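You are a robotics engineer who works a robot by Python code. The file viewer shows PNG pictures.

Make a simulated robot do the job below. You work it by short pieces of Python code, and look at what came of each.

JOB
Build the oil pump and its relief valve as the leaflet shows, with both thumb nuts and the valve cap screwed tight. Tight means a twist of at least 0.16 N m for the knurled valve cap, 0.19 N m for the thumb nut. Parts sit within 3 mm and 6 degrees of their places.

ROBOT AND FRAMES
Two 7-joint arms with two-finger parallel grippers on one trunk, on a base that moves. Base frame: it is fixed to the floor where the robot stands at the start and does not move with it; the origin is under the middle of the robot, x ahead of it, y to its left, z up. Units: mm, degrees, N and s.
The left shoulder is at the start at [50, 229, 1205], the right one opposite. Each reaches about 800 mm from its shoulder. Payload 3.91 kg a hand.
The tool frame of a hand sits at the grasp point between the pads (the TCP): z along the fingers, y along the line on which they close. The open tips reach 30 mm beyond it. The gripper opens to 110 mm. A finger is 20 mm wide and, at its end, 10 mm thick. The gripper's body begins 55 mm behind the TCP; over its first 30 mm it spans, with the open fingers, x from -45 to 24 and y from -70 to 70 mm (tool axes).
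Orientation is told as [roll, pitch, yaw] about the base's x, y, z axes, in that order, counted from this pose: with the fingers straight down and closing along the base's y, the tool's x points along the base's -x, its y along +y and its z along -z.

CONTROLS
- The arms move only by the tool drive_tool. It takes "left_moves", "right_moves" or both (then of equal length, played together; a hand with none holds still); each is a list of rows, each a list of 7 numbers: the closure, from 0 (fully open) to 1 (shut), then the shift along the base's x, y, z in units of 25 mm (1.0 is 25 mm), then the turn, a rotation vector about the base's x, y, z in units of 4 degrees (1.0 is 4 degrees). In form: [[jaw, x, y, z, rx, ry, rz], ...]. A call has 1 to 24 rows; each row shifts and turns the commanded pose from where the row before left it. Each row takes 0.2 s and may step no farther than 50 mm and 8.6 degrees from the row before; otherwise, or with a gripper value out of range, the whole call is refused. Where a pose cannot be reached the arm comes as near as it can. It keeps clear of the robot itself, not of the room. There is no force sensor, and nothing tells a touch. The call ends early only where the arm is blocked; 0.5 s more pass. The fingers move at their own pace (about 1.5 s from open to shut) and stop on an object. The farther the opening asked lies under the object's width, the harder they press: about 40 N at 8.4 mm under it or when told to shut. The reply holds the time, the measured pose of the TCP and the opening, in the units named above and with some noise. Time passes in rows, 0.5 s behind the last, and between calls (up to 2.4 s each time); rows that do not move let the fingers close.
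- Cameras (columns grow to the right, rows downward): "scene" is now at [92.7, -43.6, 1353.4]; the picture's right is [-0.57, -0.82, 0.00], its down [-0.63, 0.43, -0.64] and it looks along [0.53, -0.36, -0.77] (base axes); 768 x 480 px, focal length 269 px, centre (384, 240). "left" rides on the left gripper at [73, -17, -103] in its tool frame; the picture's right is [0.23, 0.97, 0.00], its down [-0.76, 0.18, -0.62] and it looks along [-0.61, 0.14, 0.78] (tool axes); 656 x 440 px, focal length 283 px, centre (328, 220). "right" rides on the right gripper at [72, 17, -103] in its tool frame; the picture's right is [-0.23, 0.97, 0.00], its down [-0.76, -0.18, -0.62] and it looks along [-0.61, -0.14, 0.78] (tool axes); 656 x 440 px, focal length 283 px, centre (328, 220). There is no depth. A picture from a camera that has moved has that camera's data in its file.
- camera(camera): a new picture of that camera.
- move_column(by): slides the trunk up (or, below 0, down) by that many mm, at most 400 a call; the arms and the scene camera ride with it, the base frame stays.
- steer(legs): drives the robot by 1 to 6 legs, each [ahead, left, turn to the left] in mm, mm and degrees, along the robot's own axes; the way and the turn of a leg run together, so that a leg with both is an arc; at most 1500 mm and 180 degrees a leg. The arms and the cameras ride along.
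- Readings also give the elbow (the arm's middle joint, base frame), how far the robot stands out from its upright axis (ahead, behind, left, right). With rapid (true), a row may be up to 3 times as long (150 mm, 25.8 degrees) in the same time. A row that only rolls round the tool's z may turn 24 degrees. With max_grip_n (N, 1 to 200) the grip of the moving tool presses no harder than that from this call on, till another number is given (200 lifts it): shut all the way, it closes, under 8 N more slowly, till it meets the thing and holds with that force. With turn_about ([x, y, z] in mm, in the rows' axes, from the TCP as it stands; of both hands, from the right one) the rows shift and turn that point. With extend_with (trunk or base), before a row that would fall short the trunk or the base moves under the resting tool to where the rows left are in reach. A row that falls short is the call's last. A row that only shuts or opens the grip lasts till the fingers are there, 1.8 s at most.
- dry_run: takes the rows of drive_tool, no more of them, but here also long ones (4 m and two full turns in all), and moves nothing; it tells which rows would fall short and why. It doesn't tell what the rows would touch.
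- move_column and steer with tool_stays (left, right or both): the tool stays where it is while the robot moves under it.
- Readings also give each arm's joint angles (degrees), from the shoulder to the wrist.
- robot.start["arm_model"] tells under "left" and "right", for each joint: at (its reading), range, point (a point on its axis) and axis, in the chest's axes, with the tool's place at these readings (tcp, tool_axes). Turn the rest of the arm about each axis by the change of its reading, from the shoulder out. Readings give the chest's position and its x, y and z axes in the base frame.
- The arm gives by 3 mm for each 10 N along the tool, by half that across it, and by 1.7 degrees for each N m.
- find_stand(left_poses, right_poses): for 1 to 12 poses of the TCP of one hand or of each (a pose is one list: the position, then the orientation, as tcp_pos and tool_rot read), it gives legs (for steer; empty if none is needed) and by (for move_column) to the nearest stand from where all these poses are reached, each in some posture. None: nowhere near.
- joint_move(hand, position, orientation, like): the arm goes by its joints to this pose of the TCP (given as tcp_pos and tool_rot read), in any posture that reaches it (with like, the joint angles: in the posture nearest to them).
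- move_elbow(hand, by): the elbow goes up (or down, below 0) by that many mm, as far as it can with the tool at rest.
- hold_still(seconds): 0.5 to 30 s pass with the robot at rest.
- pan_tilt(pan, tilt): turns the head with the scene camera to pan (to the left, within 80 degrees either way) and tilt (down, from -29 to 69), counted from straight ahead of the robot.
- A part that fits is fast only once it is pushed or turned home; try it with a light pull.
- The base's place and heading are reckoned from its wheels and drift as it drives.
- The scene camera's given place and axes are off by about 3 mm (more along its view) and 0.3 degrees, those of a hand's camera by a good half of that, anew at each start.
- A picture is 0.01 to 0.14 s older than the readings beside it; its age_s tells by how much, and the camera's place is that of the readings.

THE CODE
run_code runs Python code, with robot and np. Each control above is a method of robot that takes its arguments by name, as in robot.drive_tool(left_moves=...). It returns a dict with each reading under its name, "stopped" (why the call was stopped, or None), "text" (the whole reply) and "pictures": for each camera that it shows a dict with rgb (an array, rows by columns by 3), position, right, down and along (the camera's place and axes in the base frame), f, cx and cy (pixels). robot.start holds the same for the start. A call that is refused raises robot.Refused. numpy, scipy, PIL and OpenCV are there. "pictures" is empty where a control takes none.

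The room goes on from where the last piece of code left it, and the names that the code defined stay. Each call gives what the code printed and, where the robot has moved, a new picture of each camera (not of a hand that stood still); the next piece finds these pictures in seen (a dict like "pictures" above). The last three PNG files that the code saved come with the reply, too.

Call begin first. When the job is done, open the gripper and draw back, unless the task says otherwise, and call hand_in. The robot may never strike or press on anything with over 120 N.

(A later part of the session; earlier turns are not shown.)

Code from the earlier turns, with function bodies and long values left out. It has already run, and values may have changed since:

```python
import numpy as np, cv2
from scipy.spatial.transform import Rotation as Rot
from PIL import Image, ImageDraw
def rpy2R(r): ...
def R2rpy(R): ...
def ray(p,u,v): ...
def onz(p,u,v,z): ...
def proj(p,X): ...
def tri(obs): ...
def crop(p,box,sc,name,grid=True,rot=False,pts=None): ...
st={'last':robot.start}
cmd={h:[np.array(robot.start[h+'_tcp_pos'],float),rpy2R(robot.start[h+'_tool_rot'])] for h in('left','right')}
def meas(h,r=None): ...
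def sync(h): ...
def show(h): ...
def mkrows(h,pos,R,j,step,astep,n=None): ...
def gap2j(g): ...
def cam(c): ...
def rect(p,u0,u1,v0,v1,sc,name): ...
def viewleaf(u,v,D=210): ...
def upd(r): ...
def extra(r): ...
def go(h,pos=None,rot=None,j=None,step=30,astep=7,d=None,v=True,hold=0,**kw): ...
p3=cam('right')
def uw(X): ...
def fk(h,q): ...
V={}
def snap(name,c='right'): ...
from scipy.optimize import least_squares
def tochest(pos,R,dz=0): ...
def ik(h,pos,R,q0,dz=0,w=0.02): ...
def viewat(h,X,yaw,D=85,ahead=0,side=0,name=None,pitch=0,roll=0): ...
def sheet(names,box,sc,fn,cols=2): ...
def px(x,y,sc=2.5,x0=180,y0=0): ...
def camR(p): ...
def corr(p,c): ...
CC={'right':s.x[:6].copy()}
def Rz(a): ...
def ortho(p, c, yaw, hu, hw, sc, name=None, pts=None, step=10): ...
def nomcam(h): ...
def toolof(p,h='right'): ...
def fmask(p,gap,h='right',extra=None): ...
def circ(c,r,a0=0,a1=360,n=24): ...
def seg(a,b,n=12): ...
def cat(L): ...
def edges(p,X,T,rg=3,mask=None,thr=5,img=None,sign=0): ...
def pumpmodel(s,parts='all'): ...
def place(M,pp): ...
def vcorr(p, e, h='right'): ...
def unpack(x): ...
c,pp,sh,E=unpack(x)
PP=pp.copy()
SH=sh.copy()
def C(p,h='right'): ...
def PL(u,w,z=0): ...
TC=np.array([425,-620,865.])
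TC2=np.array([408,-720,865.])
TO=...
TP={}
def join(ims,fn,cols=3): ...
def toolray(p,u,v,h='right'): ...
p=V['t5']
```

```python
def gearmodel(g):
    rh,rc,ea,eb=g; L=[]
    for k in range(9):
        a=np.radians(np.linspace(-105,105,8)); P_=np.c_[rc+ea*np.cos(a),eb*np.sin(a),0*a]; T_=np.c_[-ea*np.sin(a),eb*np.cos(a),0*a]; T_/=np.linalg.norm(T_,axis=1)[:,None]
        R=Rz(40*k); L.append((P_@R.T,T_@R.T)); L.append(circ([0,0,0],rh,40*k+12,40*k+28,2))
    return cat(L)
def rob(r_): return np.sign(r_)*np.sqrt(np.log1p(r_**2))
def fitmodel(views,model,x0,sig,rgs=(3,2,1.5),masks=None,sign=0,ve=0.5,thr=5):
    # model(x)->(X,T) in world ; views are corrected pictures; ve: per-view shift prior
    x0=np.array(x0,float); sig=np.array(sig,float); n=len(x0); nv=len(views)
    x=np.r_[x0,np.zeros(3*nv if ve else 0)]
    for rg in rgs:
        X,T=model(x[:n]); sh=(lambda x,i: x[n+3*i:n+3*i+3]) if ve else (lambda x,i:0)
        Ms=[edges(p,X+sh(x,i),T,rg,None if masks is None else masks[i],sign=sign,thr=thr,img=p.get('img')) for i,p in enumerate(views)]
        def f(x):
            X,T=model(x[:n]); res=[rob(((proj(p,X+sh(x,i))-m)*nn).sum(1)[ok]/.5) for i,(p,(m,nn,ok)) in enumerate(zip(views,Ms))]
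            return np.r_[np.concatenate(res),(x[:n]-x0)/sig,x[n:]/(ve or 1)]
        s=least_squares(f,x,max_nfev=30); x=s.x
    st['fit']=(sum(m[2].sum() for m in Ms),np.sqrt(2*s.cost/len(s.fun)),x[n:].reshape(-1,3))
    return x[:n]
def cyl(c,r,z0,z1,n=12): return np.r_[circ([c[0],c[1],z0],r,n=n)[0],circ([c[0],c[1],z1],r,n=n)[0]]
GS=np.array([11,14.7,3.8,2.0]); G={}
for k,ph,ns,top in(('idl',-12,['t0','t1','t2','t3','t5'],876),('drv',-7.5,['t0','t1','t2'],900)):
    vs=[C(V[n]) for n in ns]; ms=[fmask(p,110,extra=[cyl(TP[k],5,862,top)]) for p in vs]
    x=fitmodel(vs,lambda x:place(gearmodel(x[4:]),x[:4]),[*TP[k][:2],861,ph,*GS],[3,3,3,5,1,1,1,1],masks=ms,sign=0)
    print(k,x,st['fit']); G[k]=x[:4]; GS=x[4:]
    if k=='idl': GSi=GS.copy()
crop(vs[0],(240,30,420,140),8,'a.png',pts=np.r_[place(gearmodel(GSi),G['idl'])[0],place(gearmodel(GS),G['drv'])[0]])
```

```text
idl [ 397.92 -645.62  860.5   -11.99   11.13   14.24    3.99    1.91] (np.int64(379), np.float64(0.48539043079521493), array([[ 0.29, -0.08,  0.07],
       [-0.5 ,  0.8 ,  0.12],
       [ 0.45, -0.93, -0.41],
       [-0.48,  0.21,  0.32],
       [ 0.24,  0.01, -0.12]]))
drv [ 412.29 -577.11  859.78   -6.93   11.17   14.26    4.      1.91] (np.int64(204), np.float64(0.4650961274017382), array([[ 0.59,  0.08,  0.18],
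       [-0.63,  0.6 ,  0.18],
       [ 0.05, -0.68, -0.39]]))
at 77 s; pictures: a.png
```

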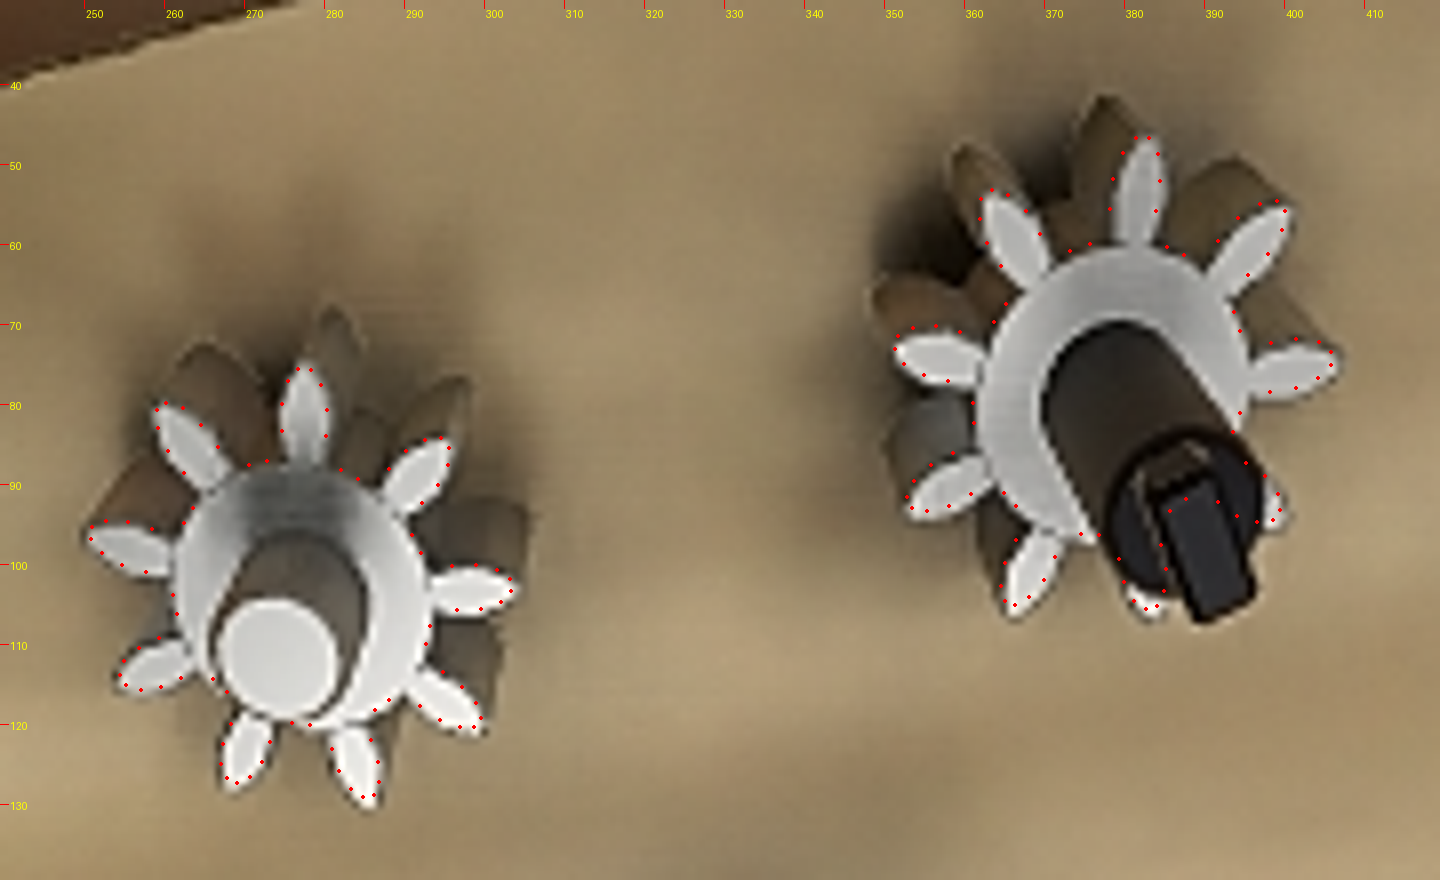

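```python
def nudge(h,d=(0,0,0),rv=(0,0,0),**kw):
    R=Rot.from_rotvec(np.array(rv,float),degrees=True).as_matrix()@cmd[h][1]
    return go(h,cmd[h][0]+np.array(d,float),R,v=False,**kw)
def fine(h,pos,rot,n=2,tol=.4):
    R=np.array(rot) if np.ndim(rot)==2 else rpy2R(rot)
    for i in range(n+1):
        p=snap('cur',h); t,Rt=toolof(p,h); d=np.array(pos)-t; rv=Rot.from_matrix(R@Rt.T).as_rotvec(degrees=True)
        if i==n or(np.linalg.norm(d)<tol and np.linalg.norm(rv)<.2): break
        nudge(h,d,rv,hold=1)
    print('fine err',d,rv,'cmd-act',cmd[h][0]-t); return p
def gapnow(h): return st['last'][h+'_finger_gap']
g=G['drv']
go('right',[g[0],g[1],950],[0,0,-12],j=gap2j(36),hold=3)
p=fine('right',[g[0],g[1],935],[0,0,-12])
x=fitmodel([C(p)],lambda x:place(gearmodel(GS),x),[*g[:2],860.3,g[3]],[2,2,.3,3],masks=[fmask(p,36,extra=[cyl(g,5,862,900)])],ve=0); print(x,st['fit'][:2])
crop(C(p),(240,30,440,220),5,'a.png',pts=place(gearmodel(GS),x)[0])
```

```text
right t 78.6 pos [412.8, -577.4, 950.4] rot [0.1, -0.4, -11.8] gap 36.2 | cmd [ 412.29 -577.11  950.  ] [  0.   0. -12.] | stop None
fine err [-1.96 -0.51 -2.03] [-0.29 -0.1  -0.17] cmd-act [-0.42  0.43 -2.54]
[ 412.84 -576.94  860.42   -6.99] (np.int64(68), np.float64(0.4170103562633997))
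at 80 s; pictures: scene, right, a.png
```

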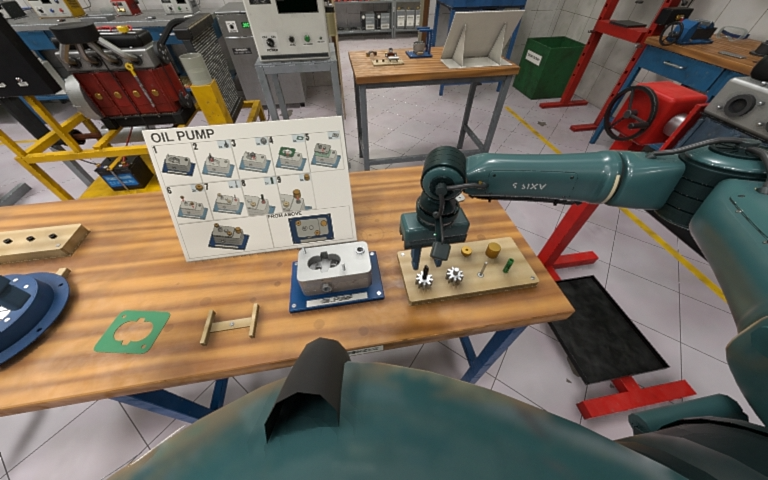

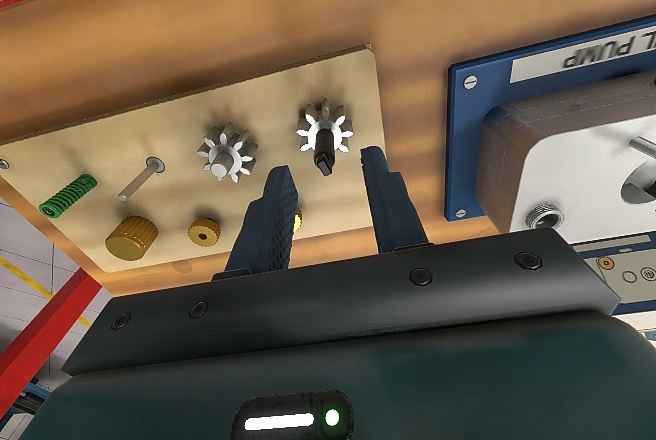

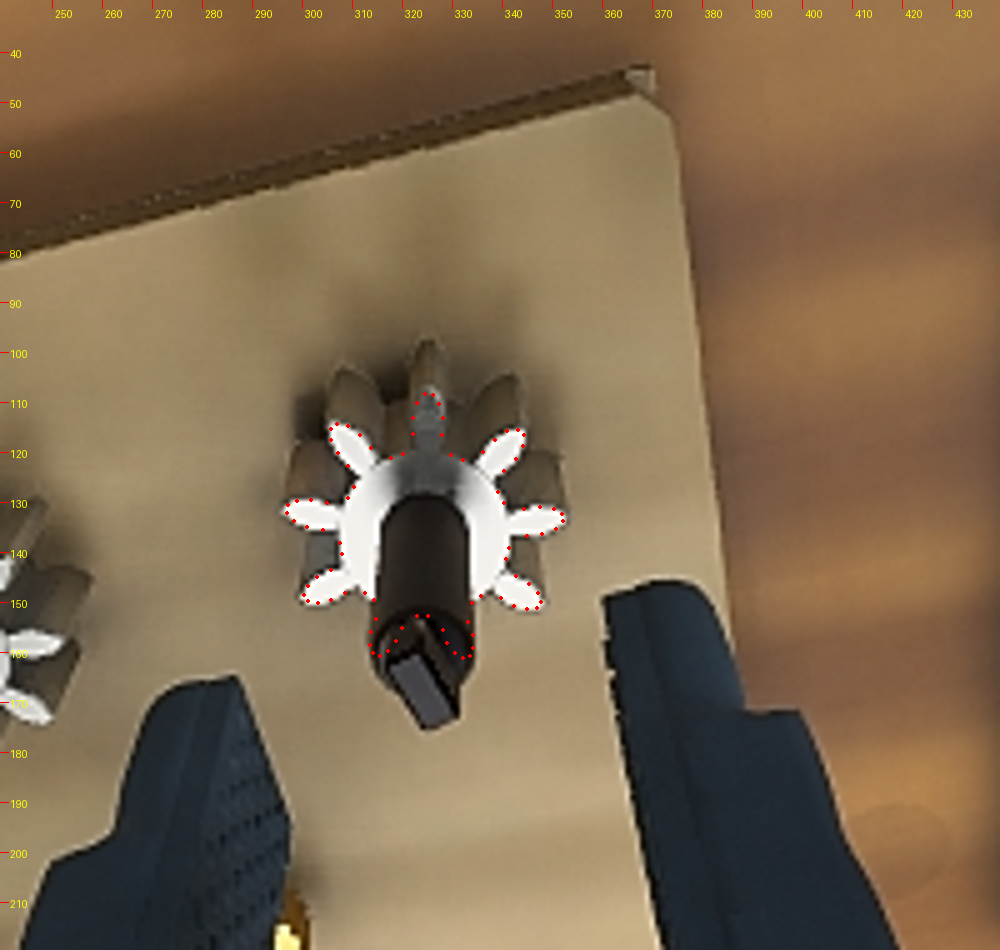

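```python
def probe(tag):
    p=snap('cur'); t,R=toolof(p)
    x=fitmodel([C(p)],lambda x:place(gearmodel(GS),x),[*g[:2],860.3,g[3]],[2,2,.3,3],masks=[fmask(p,36,extra=[cyl(g,5,862,900)])],ve=0)
    r=st['last']
    print(tag,'cmd',cmd['right'][0],'cam',t,'img',t-(x[:3]-[*g[:2],860.3]),'read',r['right_tcp_pos'],R2rpy(R),r['chest position'])
probe('0')
upd(robot.hold_still(seconds=1)); probe('hold')
nudge('right',hold=1); probe('zero')
for d in([-1,0,0],[-1,0,0],[0,0,-1],[0,0,-1],[1,0,0],[1,0,0],[0,1,0],[0,-1,0],[0,0,2],[0,0,0]):
    nudge('right',d,hold=1); probe(str(d))
```

```text
0 cmd [ 413.84 -576.18  934.49] cam [ 414.25 -576.61  937.03] img [ 413.7  -576.78  936.91] read [414.6, -577.2, 936.0] [  0.26   0.16 -11.83] [31.2, -335.9, 1204.6]
hold cmd [ 413.84 -576.18  934.49] cam [ 414.26 -576.58  937.02] img [ 413.99 -576.89  936.92] read [414.6, -577.1, 936.0] [  0.26   0.17 -11.8 ] [31.3, -335.9, 1204.6]
zero cmd [ 413.84 -576.18  934.49] cam [ 414.25 -576.47  937.02] img [ 413.98 -576.85  936.91] read [414.6, -577.1, 936.0] [  0.26   0.17 -11.79] [31.3, -335.9, 1204.6]
[-1, 0, 0] cmd [ 412.84 -576.18  934.49] cam [ 414.25 -576.47  937.02] img [ 413.98 -576.85  936.91] read [414.6, -577.1, 936.0] [  0.26   0.17 -11.79] [31.3, -335.9, 1204.6]
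[-1, 0, 0] cmd [ 411.84 -576.18  934.49] cam [ 411.75 -575.5   936.42] img [ 412.42 -576.14  936.39] read [412.4, -576.1, 936.0] [  0.28  -0.   -11.63] [31.2, -335.8, 1204.6]
[0, 0, -1] cmd [ 411.84 -576.18  933.49] cam [ 412.08 -576.73  936.21] img [ 411.36 -576.84  936.07] read [410.6, -576.6, 935.2] [  0.17   0.04 -11.75] [31.2, -335.9, 1204.6]
[0, 0, -1] cmd [ 411.84 -576.18  932.49] cam [ 411.49 -576.94  935.63] img [ 411.45 -576.93  935.51] read [410.8, -577.1, 933.0] [  0.24   0.08 -11.8 ] [31.3, -335.9, 1204.6]
[1, 0, 0] cmd [ 412.84 -576.18  932.49] cam [ 414.25 -576.03  934.42] img [ 412.94 -576.1   934.34] read [412.4, -575.9, 934.4] [  0.07   0.05 -11.69] [31.3, -335.8, 1204.6]
[1, 0, 0] cmd [ 413.84 -576.18  932.49] cam [ 414.65 -575.86  934.1 ] img [ 414.28 -576.89  934.06] read [413.4, -577.2, 934.5] [  0.08   0.06 -11.65] [31.3, -335.9, 1204.6]
[0, 1, 0] cmd [ 413.84 -575.18  932.49] cam [ 413.59 -576.73  933.72] img [ 415.01 -576.01  933.72] read [415.8, -576.4, 934.0] [  0.15   0.12 -11.83] [31.3, -335.8, 1204.6]
[0, -1, 0] cmd [ 413.84 -576.18  932.49] cam [ 413.93 -577.11  933.88] img [ 414.45 -577.09  933.89] read [414.0, -577.6, 934.1] [  0.16   0.07 -11.73] [31.2, -335.9, 1204.6]
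[0, 0, 2] cmd [ 413.84 -576.18  934.49] cam [ 414.91 -576.64  936.37] img [ 414.59 -576.45  936.38] read [414.1, -576.0, 936.1] [  0.13   0.08 -11.72] [32.0, -336.1, 1205.8]
[0, 0, 0] cmd [ 413.84 -576.18  934.49] cam [ 414.9  -576.58  936.45] img [ 414.51 -576.39  936.43] read [414.0, -575.9, 936.2] [  0.16   0.09 -11.71] [32.0, -336.2, 1205.7]
at 87 s; pictures: scene
```

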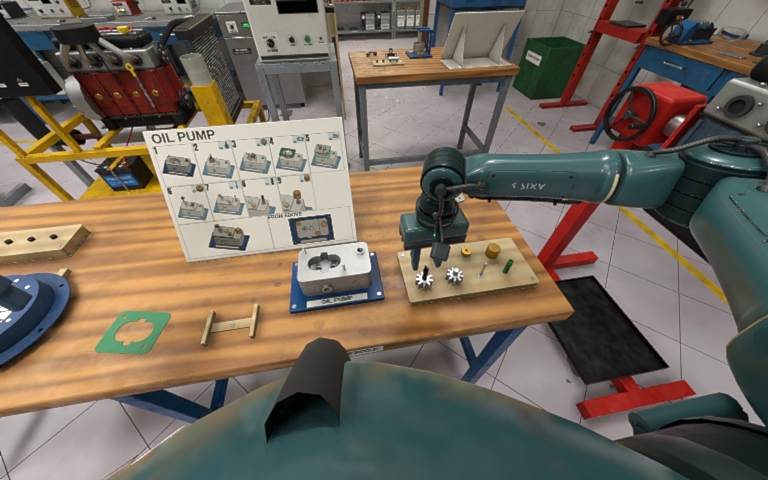

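```python
def gearloc(p,g,top,gap):
    x=fitmodel([C(p)],lambda x:place(gearmodel(GS),x),g,[2,2,1,3],masks=[fmask(p,gap,extra=[cyl(g,5,g[2]+1,g[2]+top)])],ve=0); return x
go('right',[g[0]-.7,g[1]+.1,894.5],step=10,hold=1)
p=snap('cur'); t,R=toolof(p); x=gearloc(p,[*g[:2],860.3,g[3]],40,36); print('gear in tool',R.T@(x[:3]-t),x,R2rpy(R),st['fit'][:2])
crop(C(p),(240,60,440,250),4,'a.png',pts=place(gearmodel(GS),x)[0])
go('right',j=1,max_grip_n=30)
p=snap('cur'); t,R=toolof(p); x=gearloc(p,[*g[:2],860.3,g[3]],40,12); print('gear in tool',R.T@(x[:3]-t),x,R2rpy(R),st['fit'][:2])
crop(C(p),(240,60,440,250),4,'b.png',pts=place(gearmodel(GS),x)[0])
```

```text
right t 88.4 pos [410.9, -576.1, 896.3] rot [0.2, 0.2, -11.8] gap 36.2 | cmd [ 411.59 -577.01  894.5 ] [ -0.15   0.27 -12.03] | stop None
gear in tool [-0.65 -0.24 36.2 ] [ 412.31 -577.    860.95   -6.91] [  0.12   0.01 -11.74] (np.int64(61), np.float64(0.502458731702645))
right t 89.8 pos [410.8, -576.3, 896.1] rot [0.1, 0.2, -11.8] gap 11.2 | cmd [ 411.59 -577.01  894.5 ] [ -0.15   0.27 -12.03] | stop None
gear in tool [-0.83  0.16 36.49] [ 412.47 -576.95  860.57   -7.29] [  0.05   0.03 -11.78] (np.int64(17), np.float64(0.6771155825745971))
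at 90 s; pictures: scene, right, a.png, b.png
```

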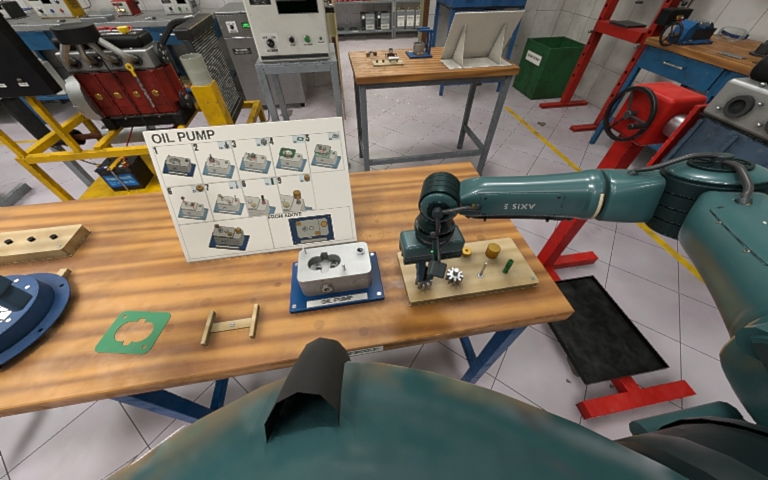

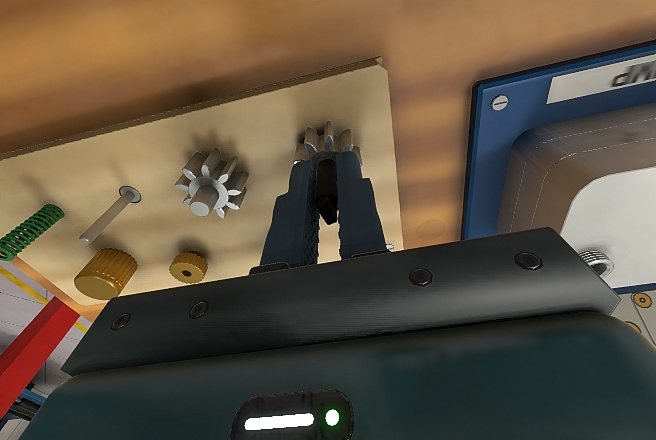

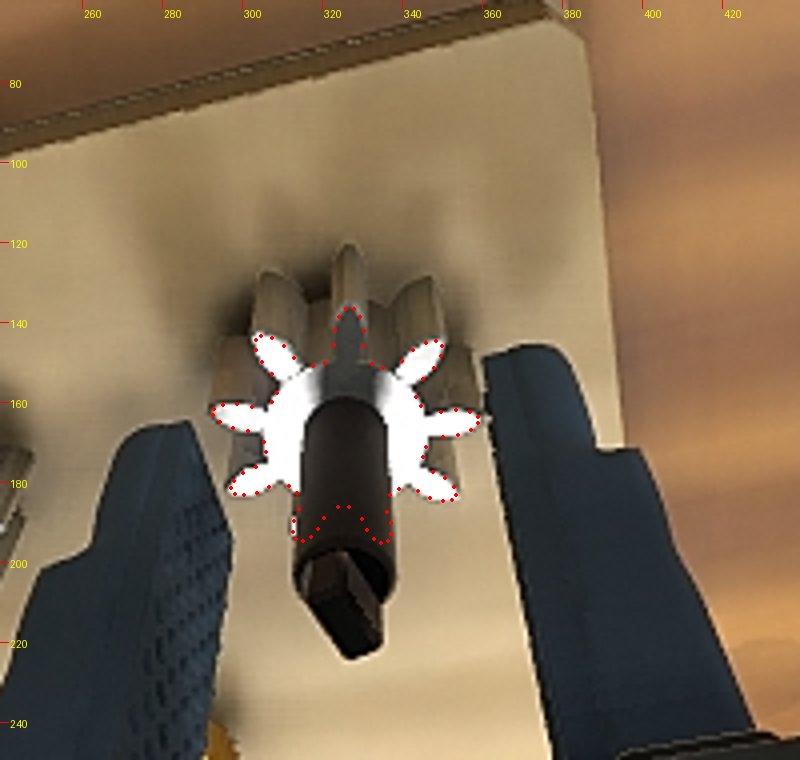

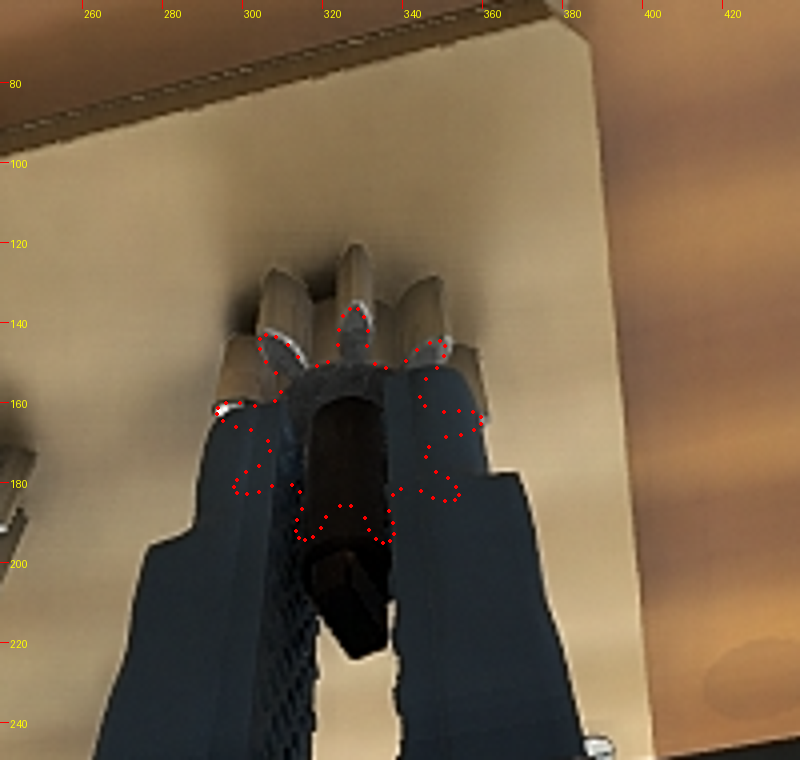

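```python
V['g1_grasp']=V['cur']
def locate(p,gap,extra=None,h='right',parts='all',model=None,rgs=(4,2.5,2),sp=1.0):
    X,T=place(pumpmodel(SH,parts),PP) if model is None else model
    m=fmask(p,gap,h,extra); e=np.zeros(6)
    for rg in rgs:
        mm,nn,ok=edges(C(vcorr(p,e,h),h),X,T,rg,m)
        s=least_squares(lambda e:np.r_[rob(((proj(C(vcorr(p,e,h),h),X)-mm)*nn).sum(1)[ok]/.5),e/[sp,sp,sp,.1,.1,.1]],e); e=s.x
    q=vcorr(p,e,h); st['loc']=(int(ok.sum()),round(float(np.sqrt(2*s.cost/len(s.fun))),2),e); st['locpts']=X[ok]
    return q
def toL(X): return Rz(PP[3]).T@(np.array(X)-PP[:3])
go('right',d=[0,0,24],step=4,v=False)
go('right',d=[0,0,80],step=20)
A=PL(0,15.78)
go('right',[A[0]-1,A[1],998],step=25,hold=1)
held=np.array([-.7,.4,36.3])
def heldhull(p,r,z0,z1,h='right',c=(0,0)):
    t,R=toolof(p,h); return cyl(c,r,z0,z1)@R.T+t
p=snap('cur'); q=locate(p,11,[heldhull(p,19,36,58),heldhull(p,6,58,72)]); t,R=toolof(q); print(st['loc'],'gear',toL(t+R@held),R2rpy(R))
crop(C(q),(200,20,480,240),5,'a.png',pts=np.r_[st['locpts'],(gearmodel(GS)[0]@Rz(180-4.8).T+held)@R.T+t])
```

```text
right t 92.6 pos [411.1, -578.2, 1000.7] rot [0.1, 0.3, -11.8] gap 11.2 | cmd [ 411.59 -577.01  998.5 ] [ -0.15   0.27 -12.03] | stop None
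right t 95.2 pos [516.3, -370.4, 998.8] rot [0.2, 0.2, -11.8] gap 11.2 | cmd [ 516.96 -368.8   998.  ] [ -0.15   0.27 -12.03] | stop None
(168, 0.49, array([ 0.43,  0.9 , -1.13,  0.05, -0.03, -0.01])) gear [-0.47 14.53 74.48] [  0.17   0.07 -11.76]
at 95 s; pictures: scene, right, a.png
```

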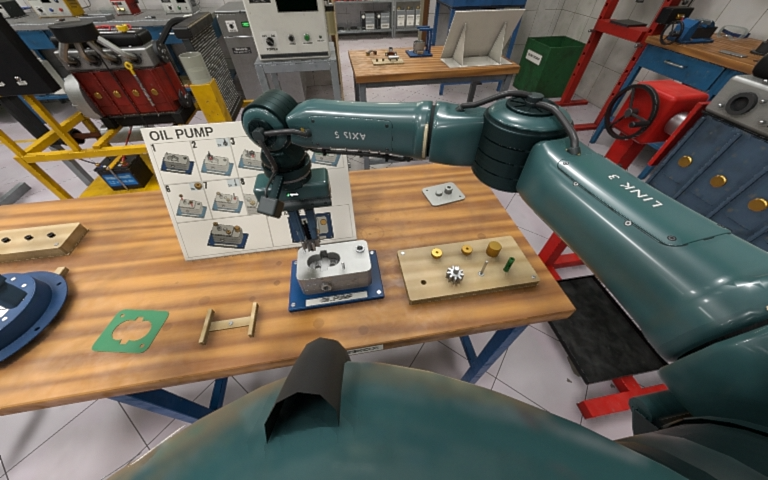

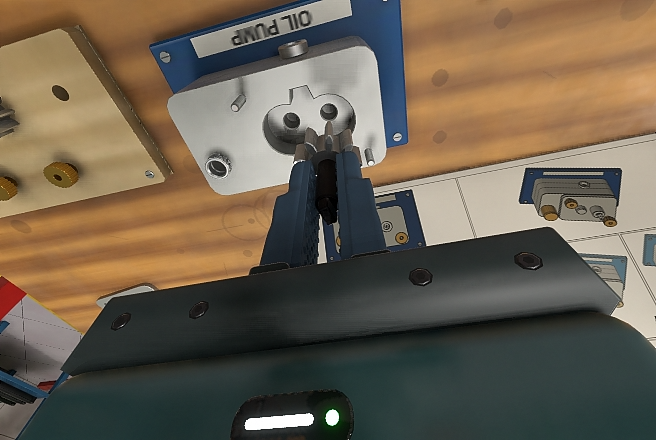

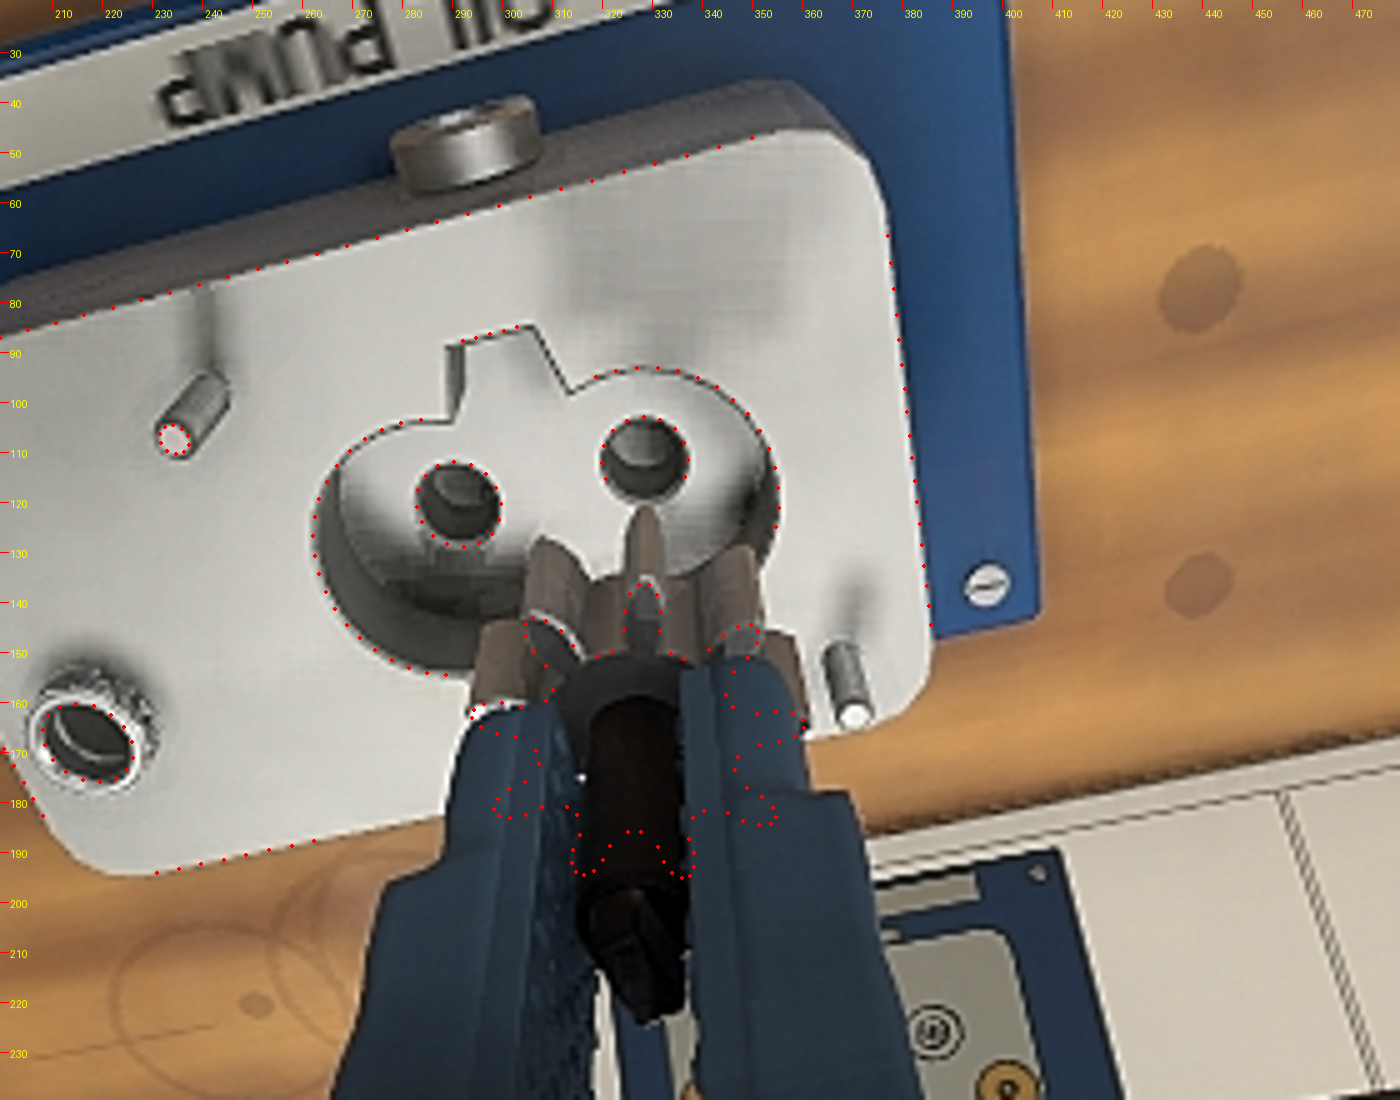

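```python
def where(held,gap,hull=None,h='right',**kw):
    p=snap('cur',h); q=locate(p,gap,None if hull is None else [heldhull(p,*a,h=h) for a in hull],h=h,**kw); t,R=toolof(q,h); st['q']=q
    L=toL(t+R@np.array(held)); print('  part',L,'rot',R2rpy(R),'cmd-act',Rz(PP[3]).T@(cmd[h][0]-t),st['loc'][:2]); return L,R
def align(held,tgt,gap,hull=None,n=3,tol=.35,h='right',rot=None,**kw):
    for i in range(n+1):
        L,R=where(held,gap,hull,h,**kw); d=np.array(tgt)-L
        rv=np.zeros(3) if rot is None else Rot.from_matrix(rot@R.T).as_rotvec(degrees=True)
        if i==n or (np.linalg.norm(d[:2])<tol and abs(d[2])<1.5 and np.linalg.norm(rv)<.3): break
        d=d*[1,1,1]; dw=Rz(PP[3])@d-np.cross(np.radians(rv),R@np.array(held))
        if np.linalg.norm(dw)<1.5:
            nudge(h,dw+[0,0,2.5],rv); nudge(h,[0,0,-2.5],hold=1)
        else: nudge(h,dw,rv,step=8,hold=1)
    return L
HG=[(19,36,58),(6,58,72)]
align(held,[0,15.78,27],11,HG)
crop(C(st['q']),(200,20,480,240),5,'a.png',pts=st['locpts'])
```

```text
part [-0.47 14.53 74.48] rot [  0.17   0.07 -11.75] cmd-act [ 0.14  1.55 -1.32] (168, 0.49)
  part [ 0.74 16.99 26.36] rot [  0.14   0.09 -11.75] cmd-act [-0.61  0.32 -0.68] (145, 0.58)
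  part [ 0.14 15.76 26.91] rot [  0.17   0.03 -11.78] cmd-act [-0.71  0.36 -0.59] (145, 0.56)
at 98 s; pictures: scene, right, a.png
```

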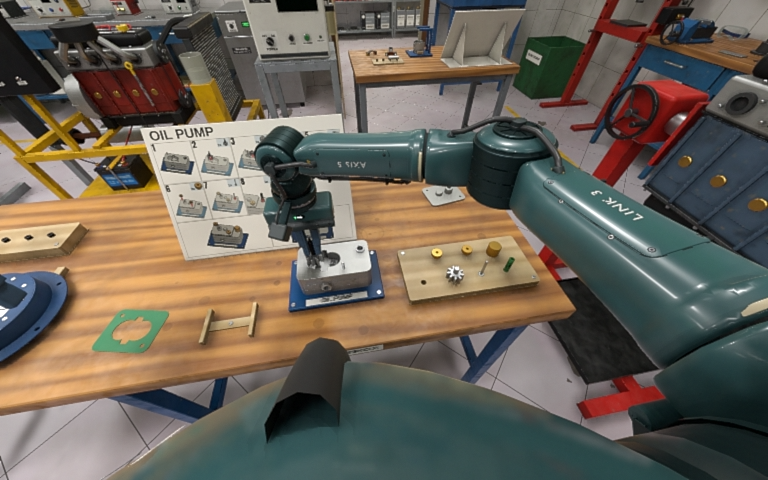

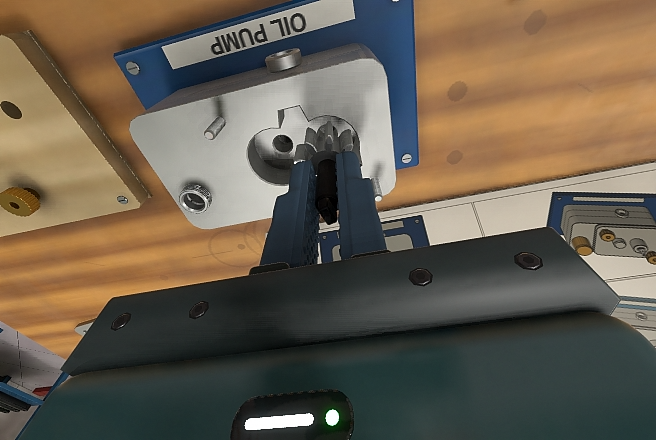

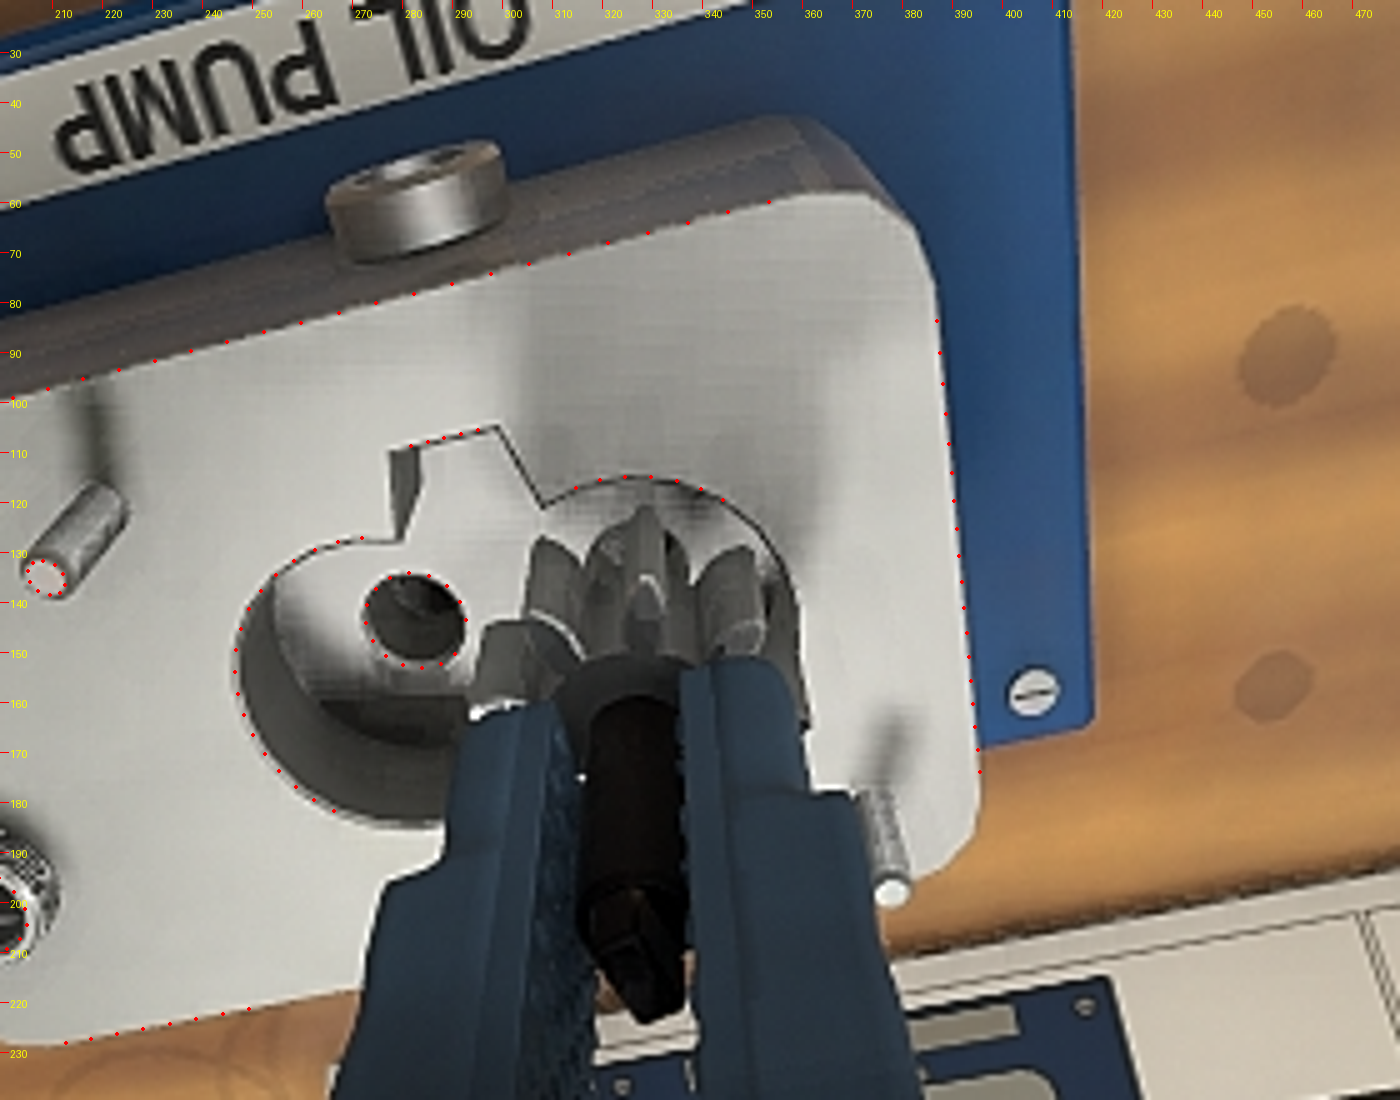

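```python
def descend(held,gap,hull,zs,h='right',lag=1.8,xy=None,**kw):
    L,R=where(held,gap,hull,h,**kw); off=cmd[h][0][2]-L[2]
    for z in zs:
        d=np.array([0,0,z+off-cmd[h][0][2]])
        if xy is not None:
            e=np.r_[np.array(xy)-L[:2],0]; d+=Rz(PP[3])@e*.6*(np.linalg.norm(e)>.4)
        nudge(h,d,step=2.5,hold=1); L,R=where(held,gap,hull,h,**kw)
        if L[2]-z>lag: print('LAG',L[2]-z); return False
    return True
descend(held,11,HG,[20,14,9,4,0],xy=[0,15.78])
crop(C(st['q']),(200,60,480,260),5,'a.png')
```

```text
part [ 0.14 15.76 26.92] rot [  0.17   0.03 -11.78] cmd-act [-0.71  0.36 -0.6 ] (145, 0.56)
  part [-0.44 14.71 20.75] rot [  0.17   0.02 -11.78] cmd-act [-0.13  1.41 -1.34] (134, 0.57)
  part [ 0.06 15.86 14.8 ] rot [  0.04   0.03 -11.76] cmd-act [-0.37  0.82 -1.4 ] (137, 0.62)
  part [ 0.12 15.57  9.64] rot [  0.09   0.06 -11.78] cmd-act [-0.45  1.15 -1.24] (133, 0.63)
  part [ 0.05 15.24  4.88] rot [  0.29  -0.15 -11.76] cmd-act [-0.24  1.6  -1.47] (133, 0.65)
  part [ 0.13 15.32 -0.26] rot [  0.16   0.09 -11.77] cmd-act [-0.51  1.76 -0.33] (130, 0.68)
at 102 s; pictures: scene, right, a.png
```

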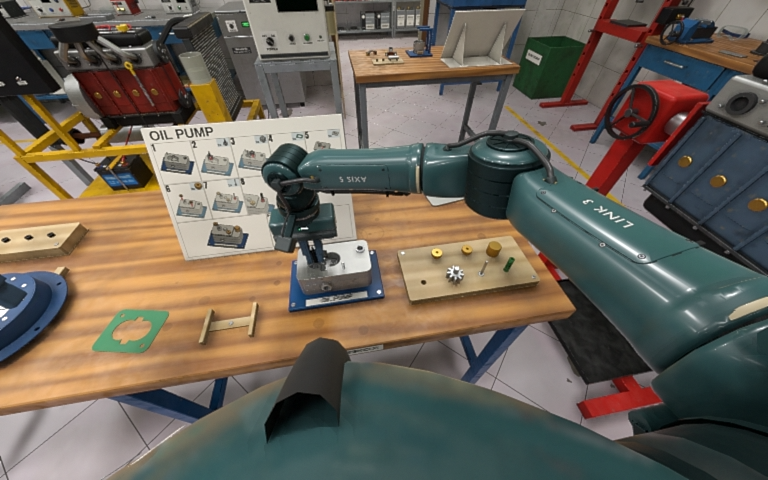

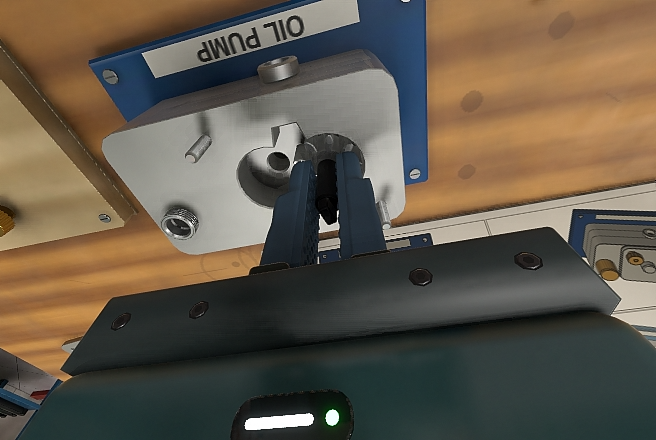

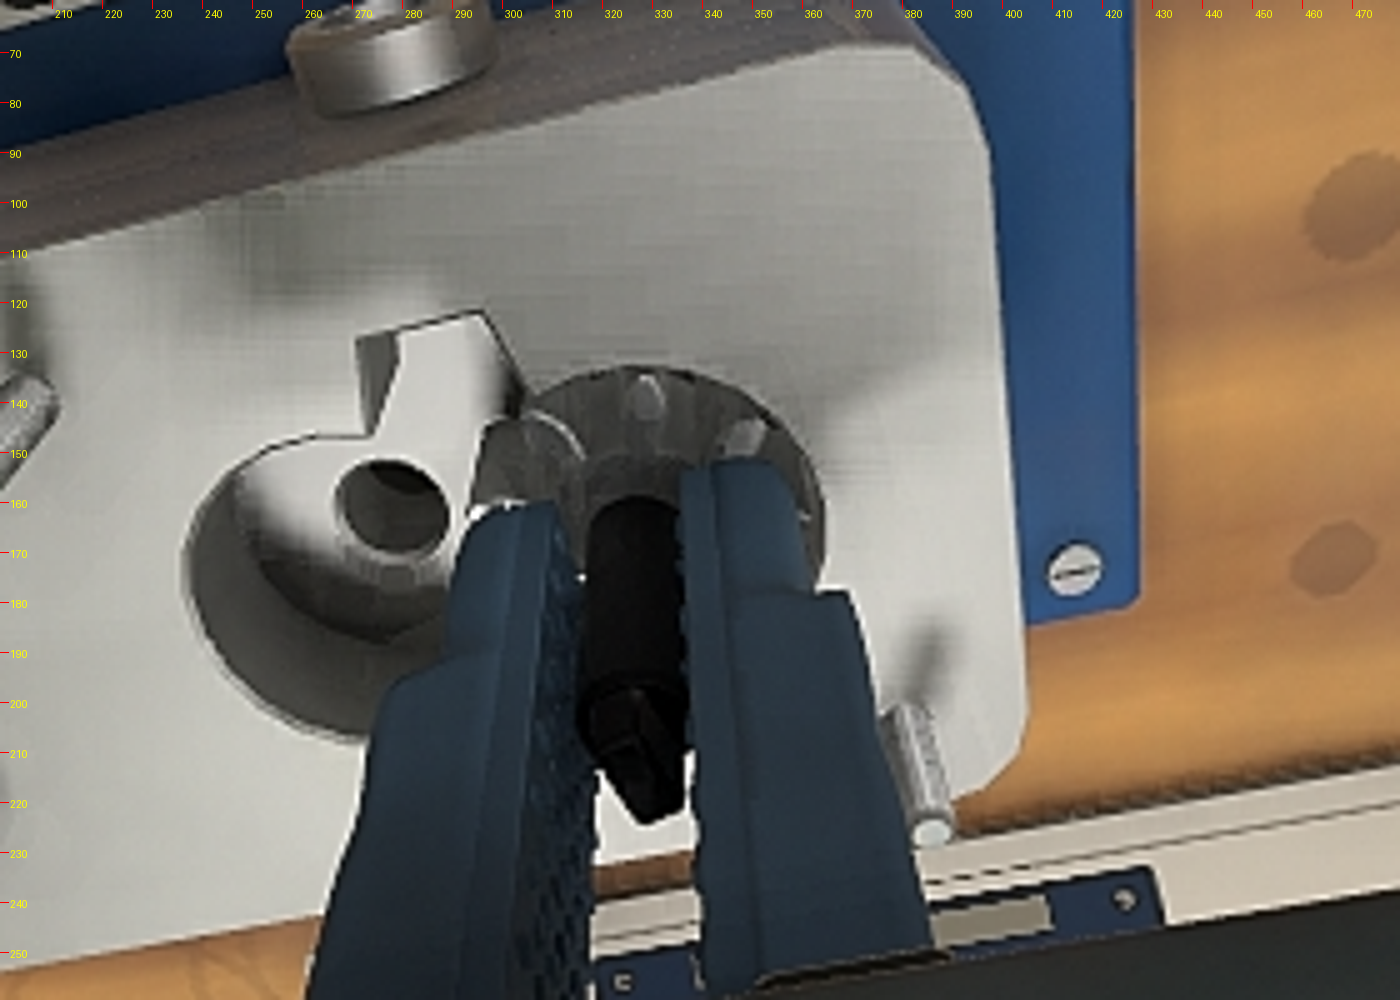

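```python
nudge('right',[0,0,-2.5],hold=1); where(held,11,HG)
nudge('right',[0,0,1.5],hold=1)
go('right',j=gap2j(26),v=False); show('right')
go('right',d=[0,0,55],step=12,v=False)
go('right',PL(-8,0,70),j=gap2j(36),hold=2)
p=snap('cur'); q=locate(p,36,[cyl(PL(0,15.78),19,PP[2]-22,PP[2]),cyl(PL(0,15.78),6,PP[2],PP[2]+40)]); print(st['loc'])
x=gearloc(q,[*PL(0,15.78,0),-7],40,36); print(toL(x[:3]),x[3]-PP[3],st['fit'][:2]); D1=x
crop(C(q),(220,40,440,220),6,'a.png',pts=place(gearmodel(GS),x)[0])
```

```text
part [ 0.25 15.31 -1.19] rot [  0.09   0.09 -11.79] cmd-act [-0.62  1.73 -1.9 ] (129, 0.69)
right t 103.2 pos [518.0, -368.7, 923.8] rot [0.2, 0.1, -11.8] gap 25.3 | cmd [ 517.13 -367.81  923.25] [ -0.15   0.27 -12.03] | stop None
right t 105.4 pos [506.3, -382.9, 961.7] rot [0.4, -0.1, -11.8] gap 35.8 | cmd [ 506.86 -382.57  958.54] [ -0.15   0.27 -12.03] | stop None
(142, 0.54, array([ 1.15, -0.32, -1.36, -0.06,  0.  , -0.03]))
[-0.58 15.65  0.47] 4.629200016033095 (np.int64(59), np.float64(0.35392067211661854))
at 105 s; pictures: scene, right, a.png
```

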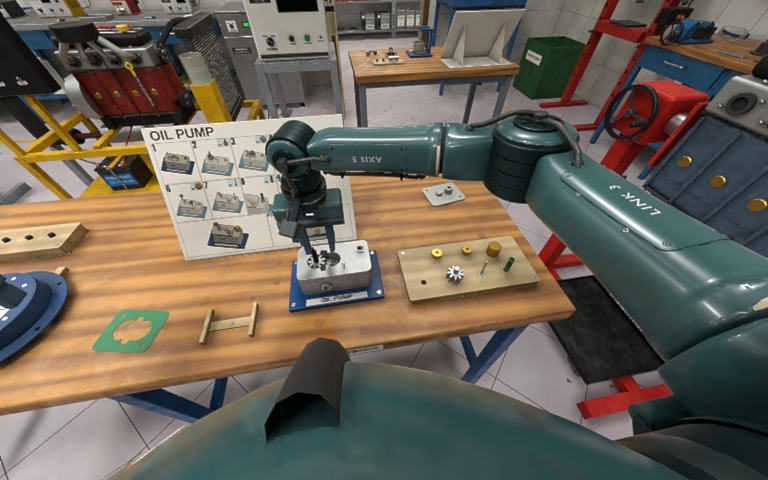

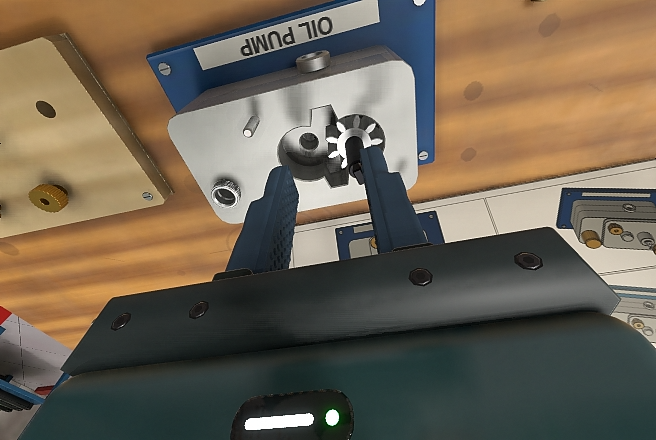

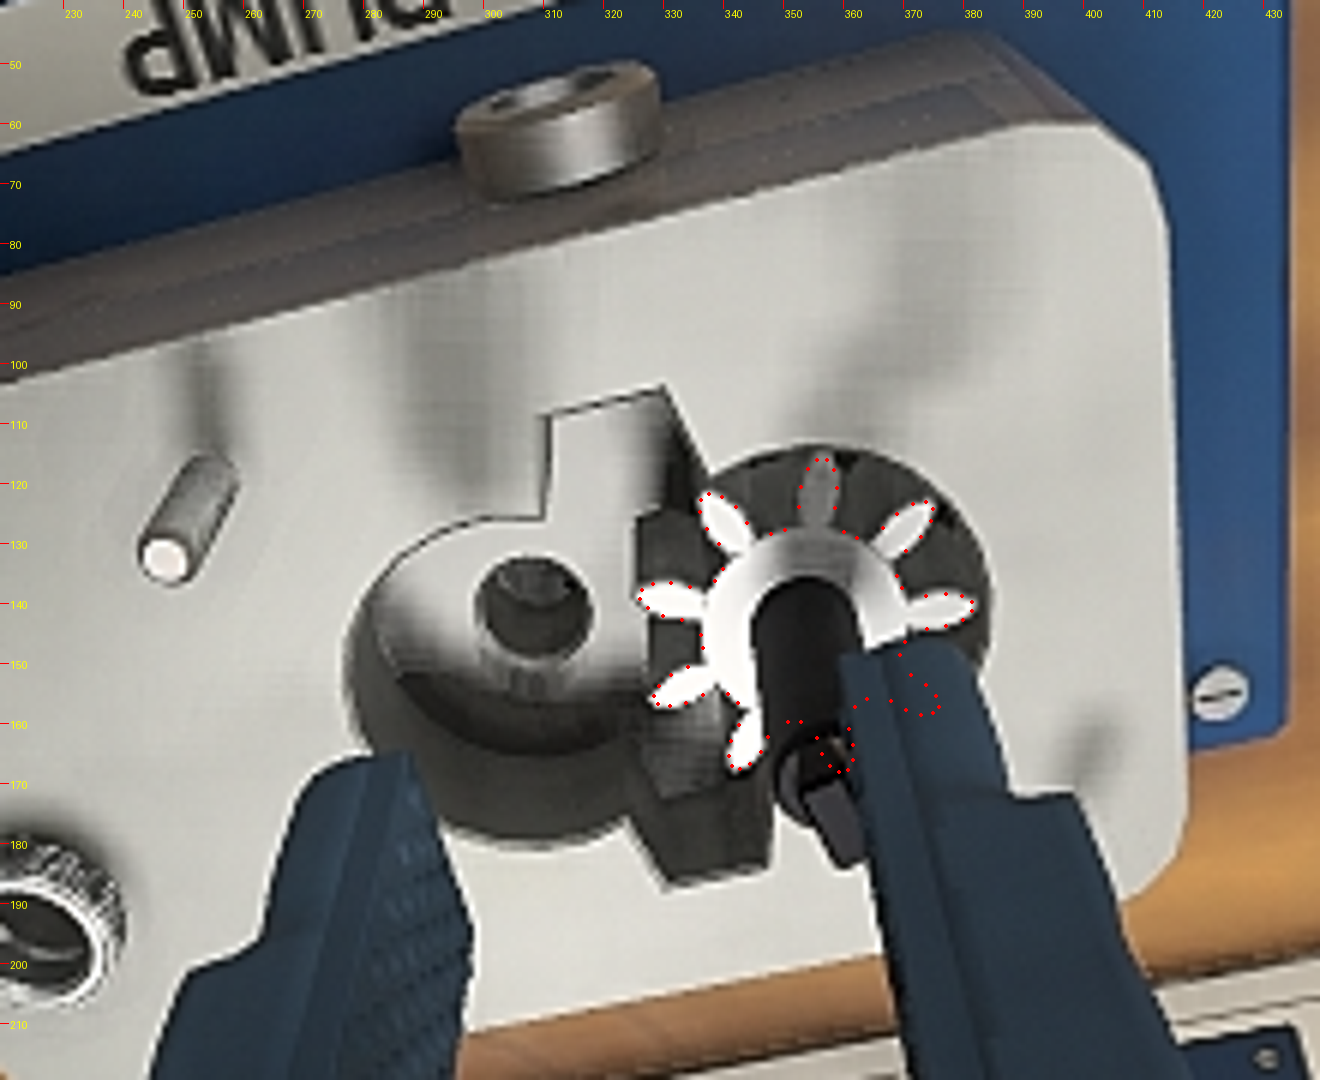

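```python
g=G['idl']
go('right',d=[0,0,30],v=False)
go('right',[g[0],g[1],975],[0,0,-77.4],v=False)
go('right',[g[0],g[1],915],hold=1,step=15)
def overpart(fit,tgt,gap,n=2,h='right',tol=.5):
    # fit(p)->world point of the part; bring it to tgt in the tool frame
    for i in range(n+1):
        p=snap('cur',h); t,R=toolof(p,h); x=fit(p); l=R.T@(x[:3]-t); print('  in tool',l,'world',x,'rot',R2rpy(R),st['fit'][:2])
        d=R@(l-np.array(tgt))
        if i==n or (np.linalg.norm(d[:2])<tol and abs(d[2])<.8): break
        if np.linalg.norm(d)<1.5: nudge(h,d+[0,0,2.5]); nudge(h,[0,0,-2.5],hold=1)
        else: nudge(h,d,step=8,hold=1)
    return l,x,R
l,x,R=overpart(lambda p:gearloc(p,[*g[:2],860.4,g[3]],15,36),[0,.4,32.5],36,n=3)
crop(C(V['cur']),(240,60,440,250),5,'a.png',pts=place(gearmodel(GS),x)[0])
```

```text
right t 109.8 pos [397.1, -646.1, 914.8] rot [-0.1, -0.3, -77.2] gap 35.5 | cmd [ 397.92 -645.62  915.  ] [  0.    0.  -77.4] | stop None
  in tool [ 0.57 -0.19 55.22] world [ 398.28 -646.43  861.94  -12.99] rot [ -0.09  -0.34 -77.11] (np.int64(80), np.float64(0.8088413626400862))
  in tool [ 1.    0.24 32.41] world [ 397.37 -644.87  860.74  -12.92] rot [ -0.14  -0.24 -77.16] (np.int64(62), np.float64(0.7360033086408589))
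  in tool [-1.23  0.58 32.7 ] world [ 398.3  -645.8   860.53  -12.27] rot [  0.02  -0.33 -77.18] (np.int64(63), np.float64(0.8053968515968882))
  in tool [ 0.49  0.2  32.57] world [ 396.45 -644.94  862.12  -13.01] rot [ -0.11  -0.36 -77.18] (np.int64(62), np.float64(0.7980002666234224))
at 113 s; pictures: scene, right, a.png
```

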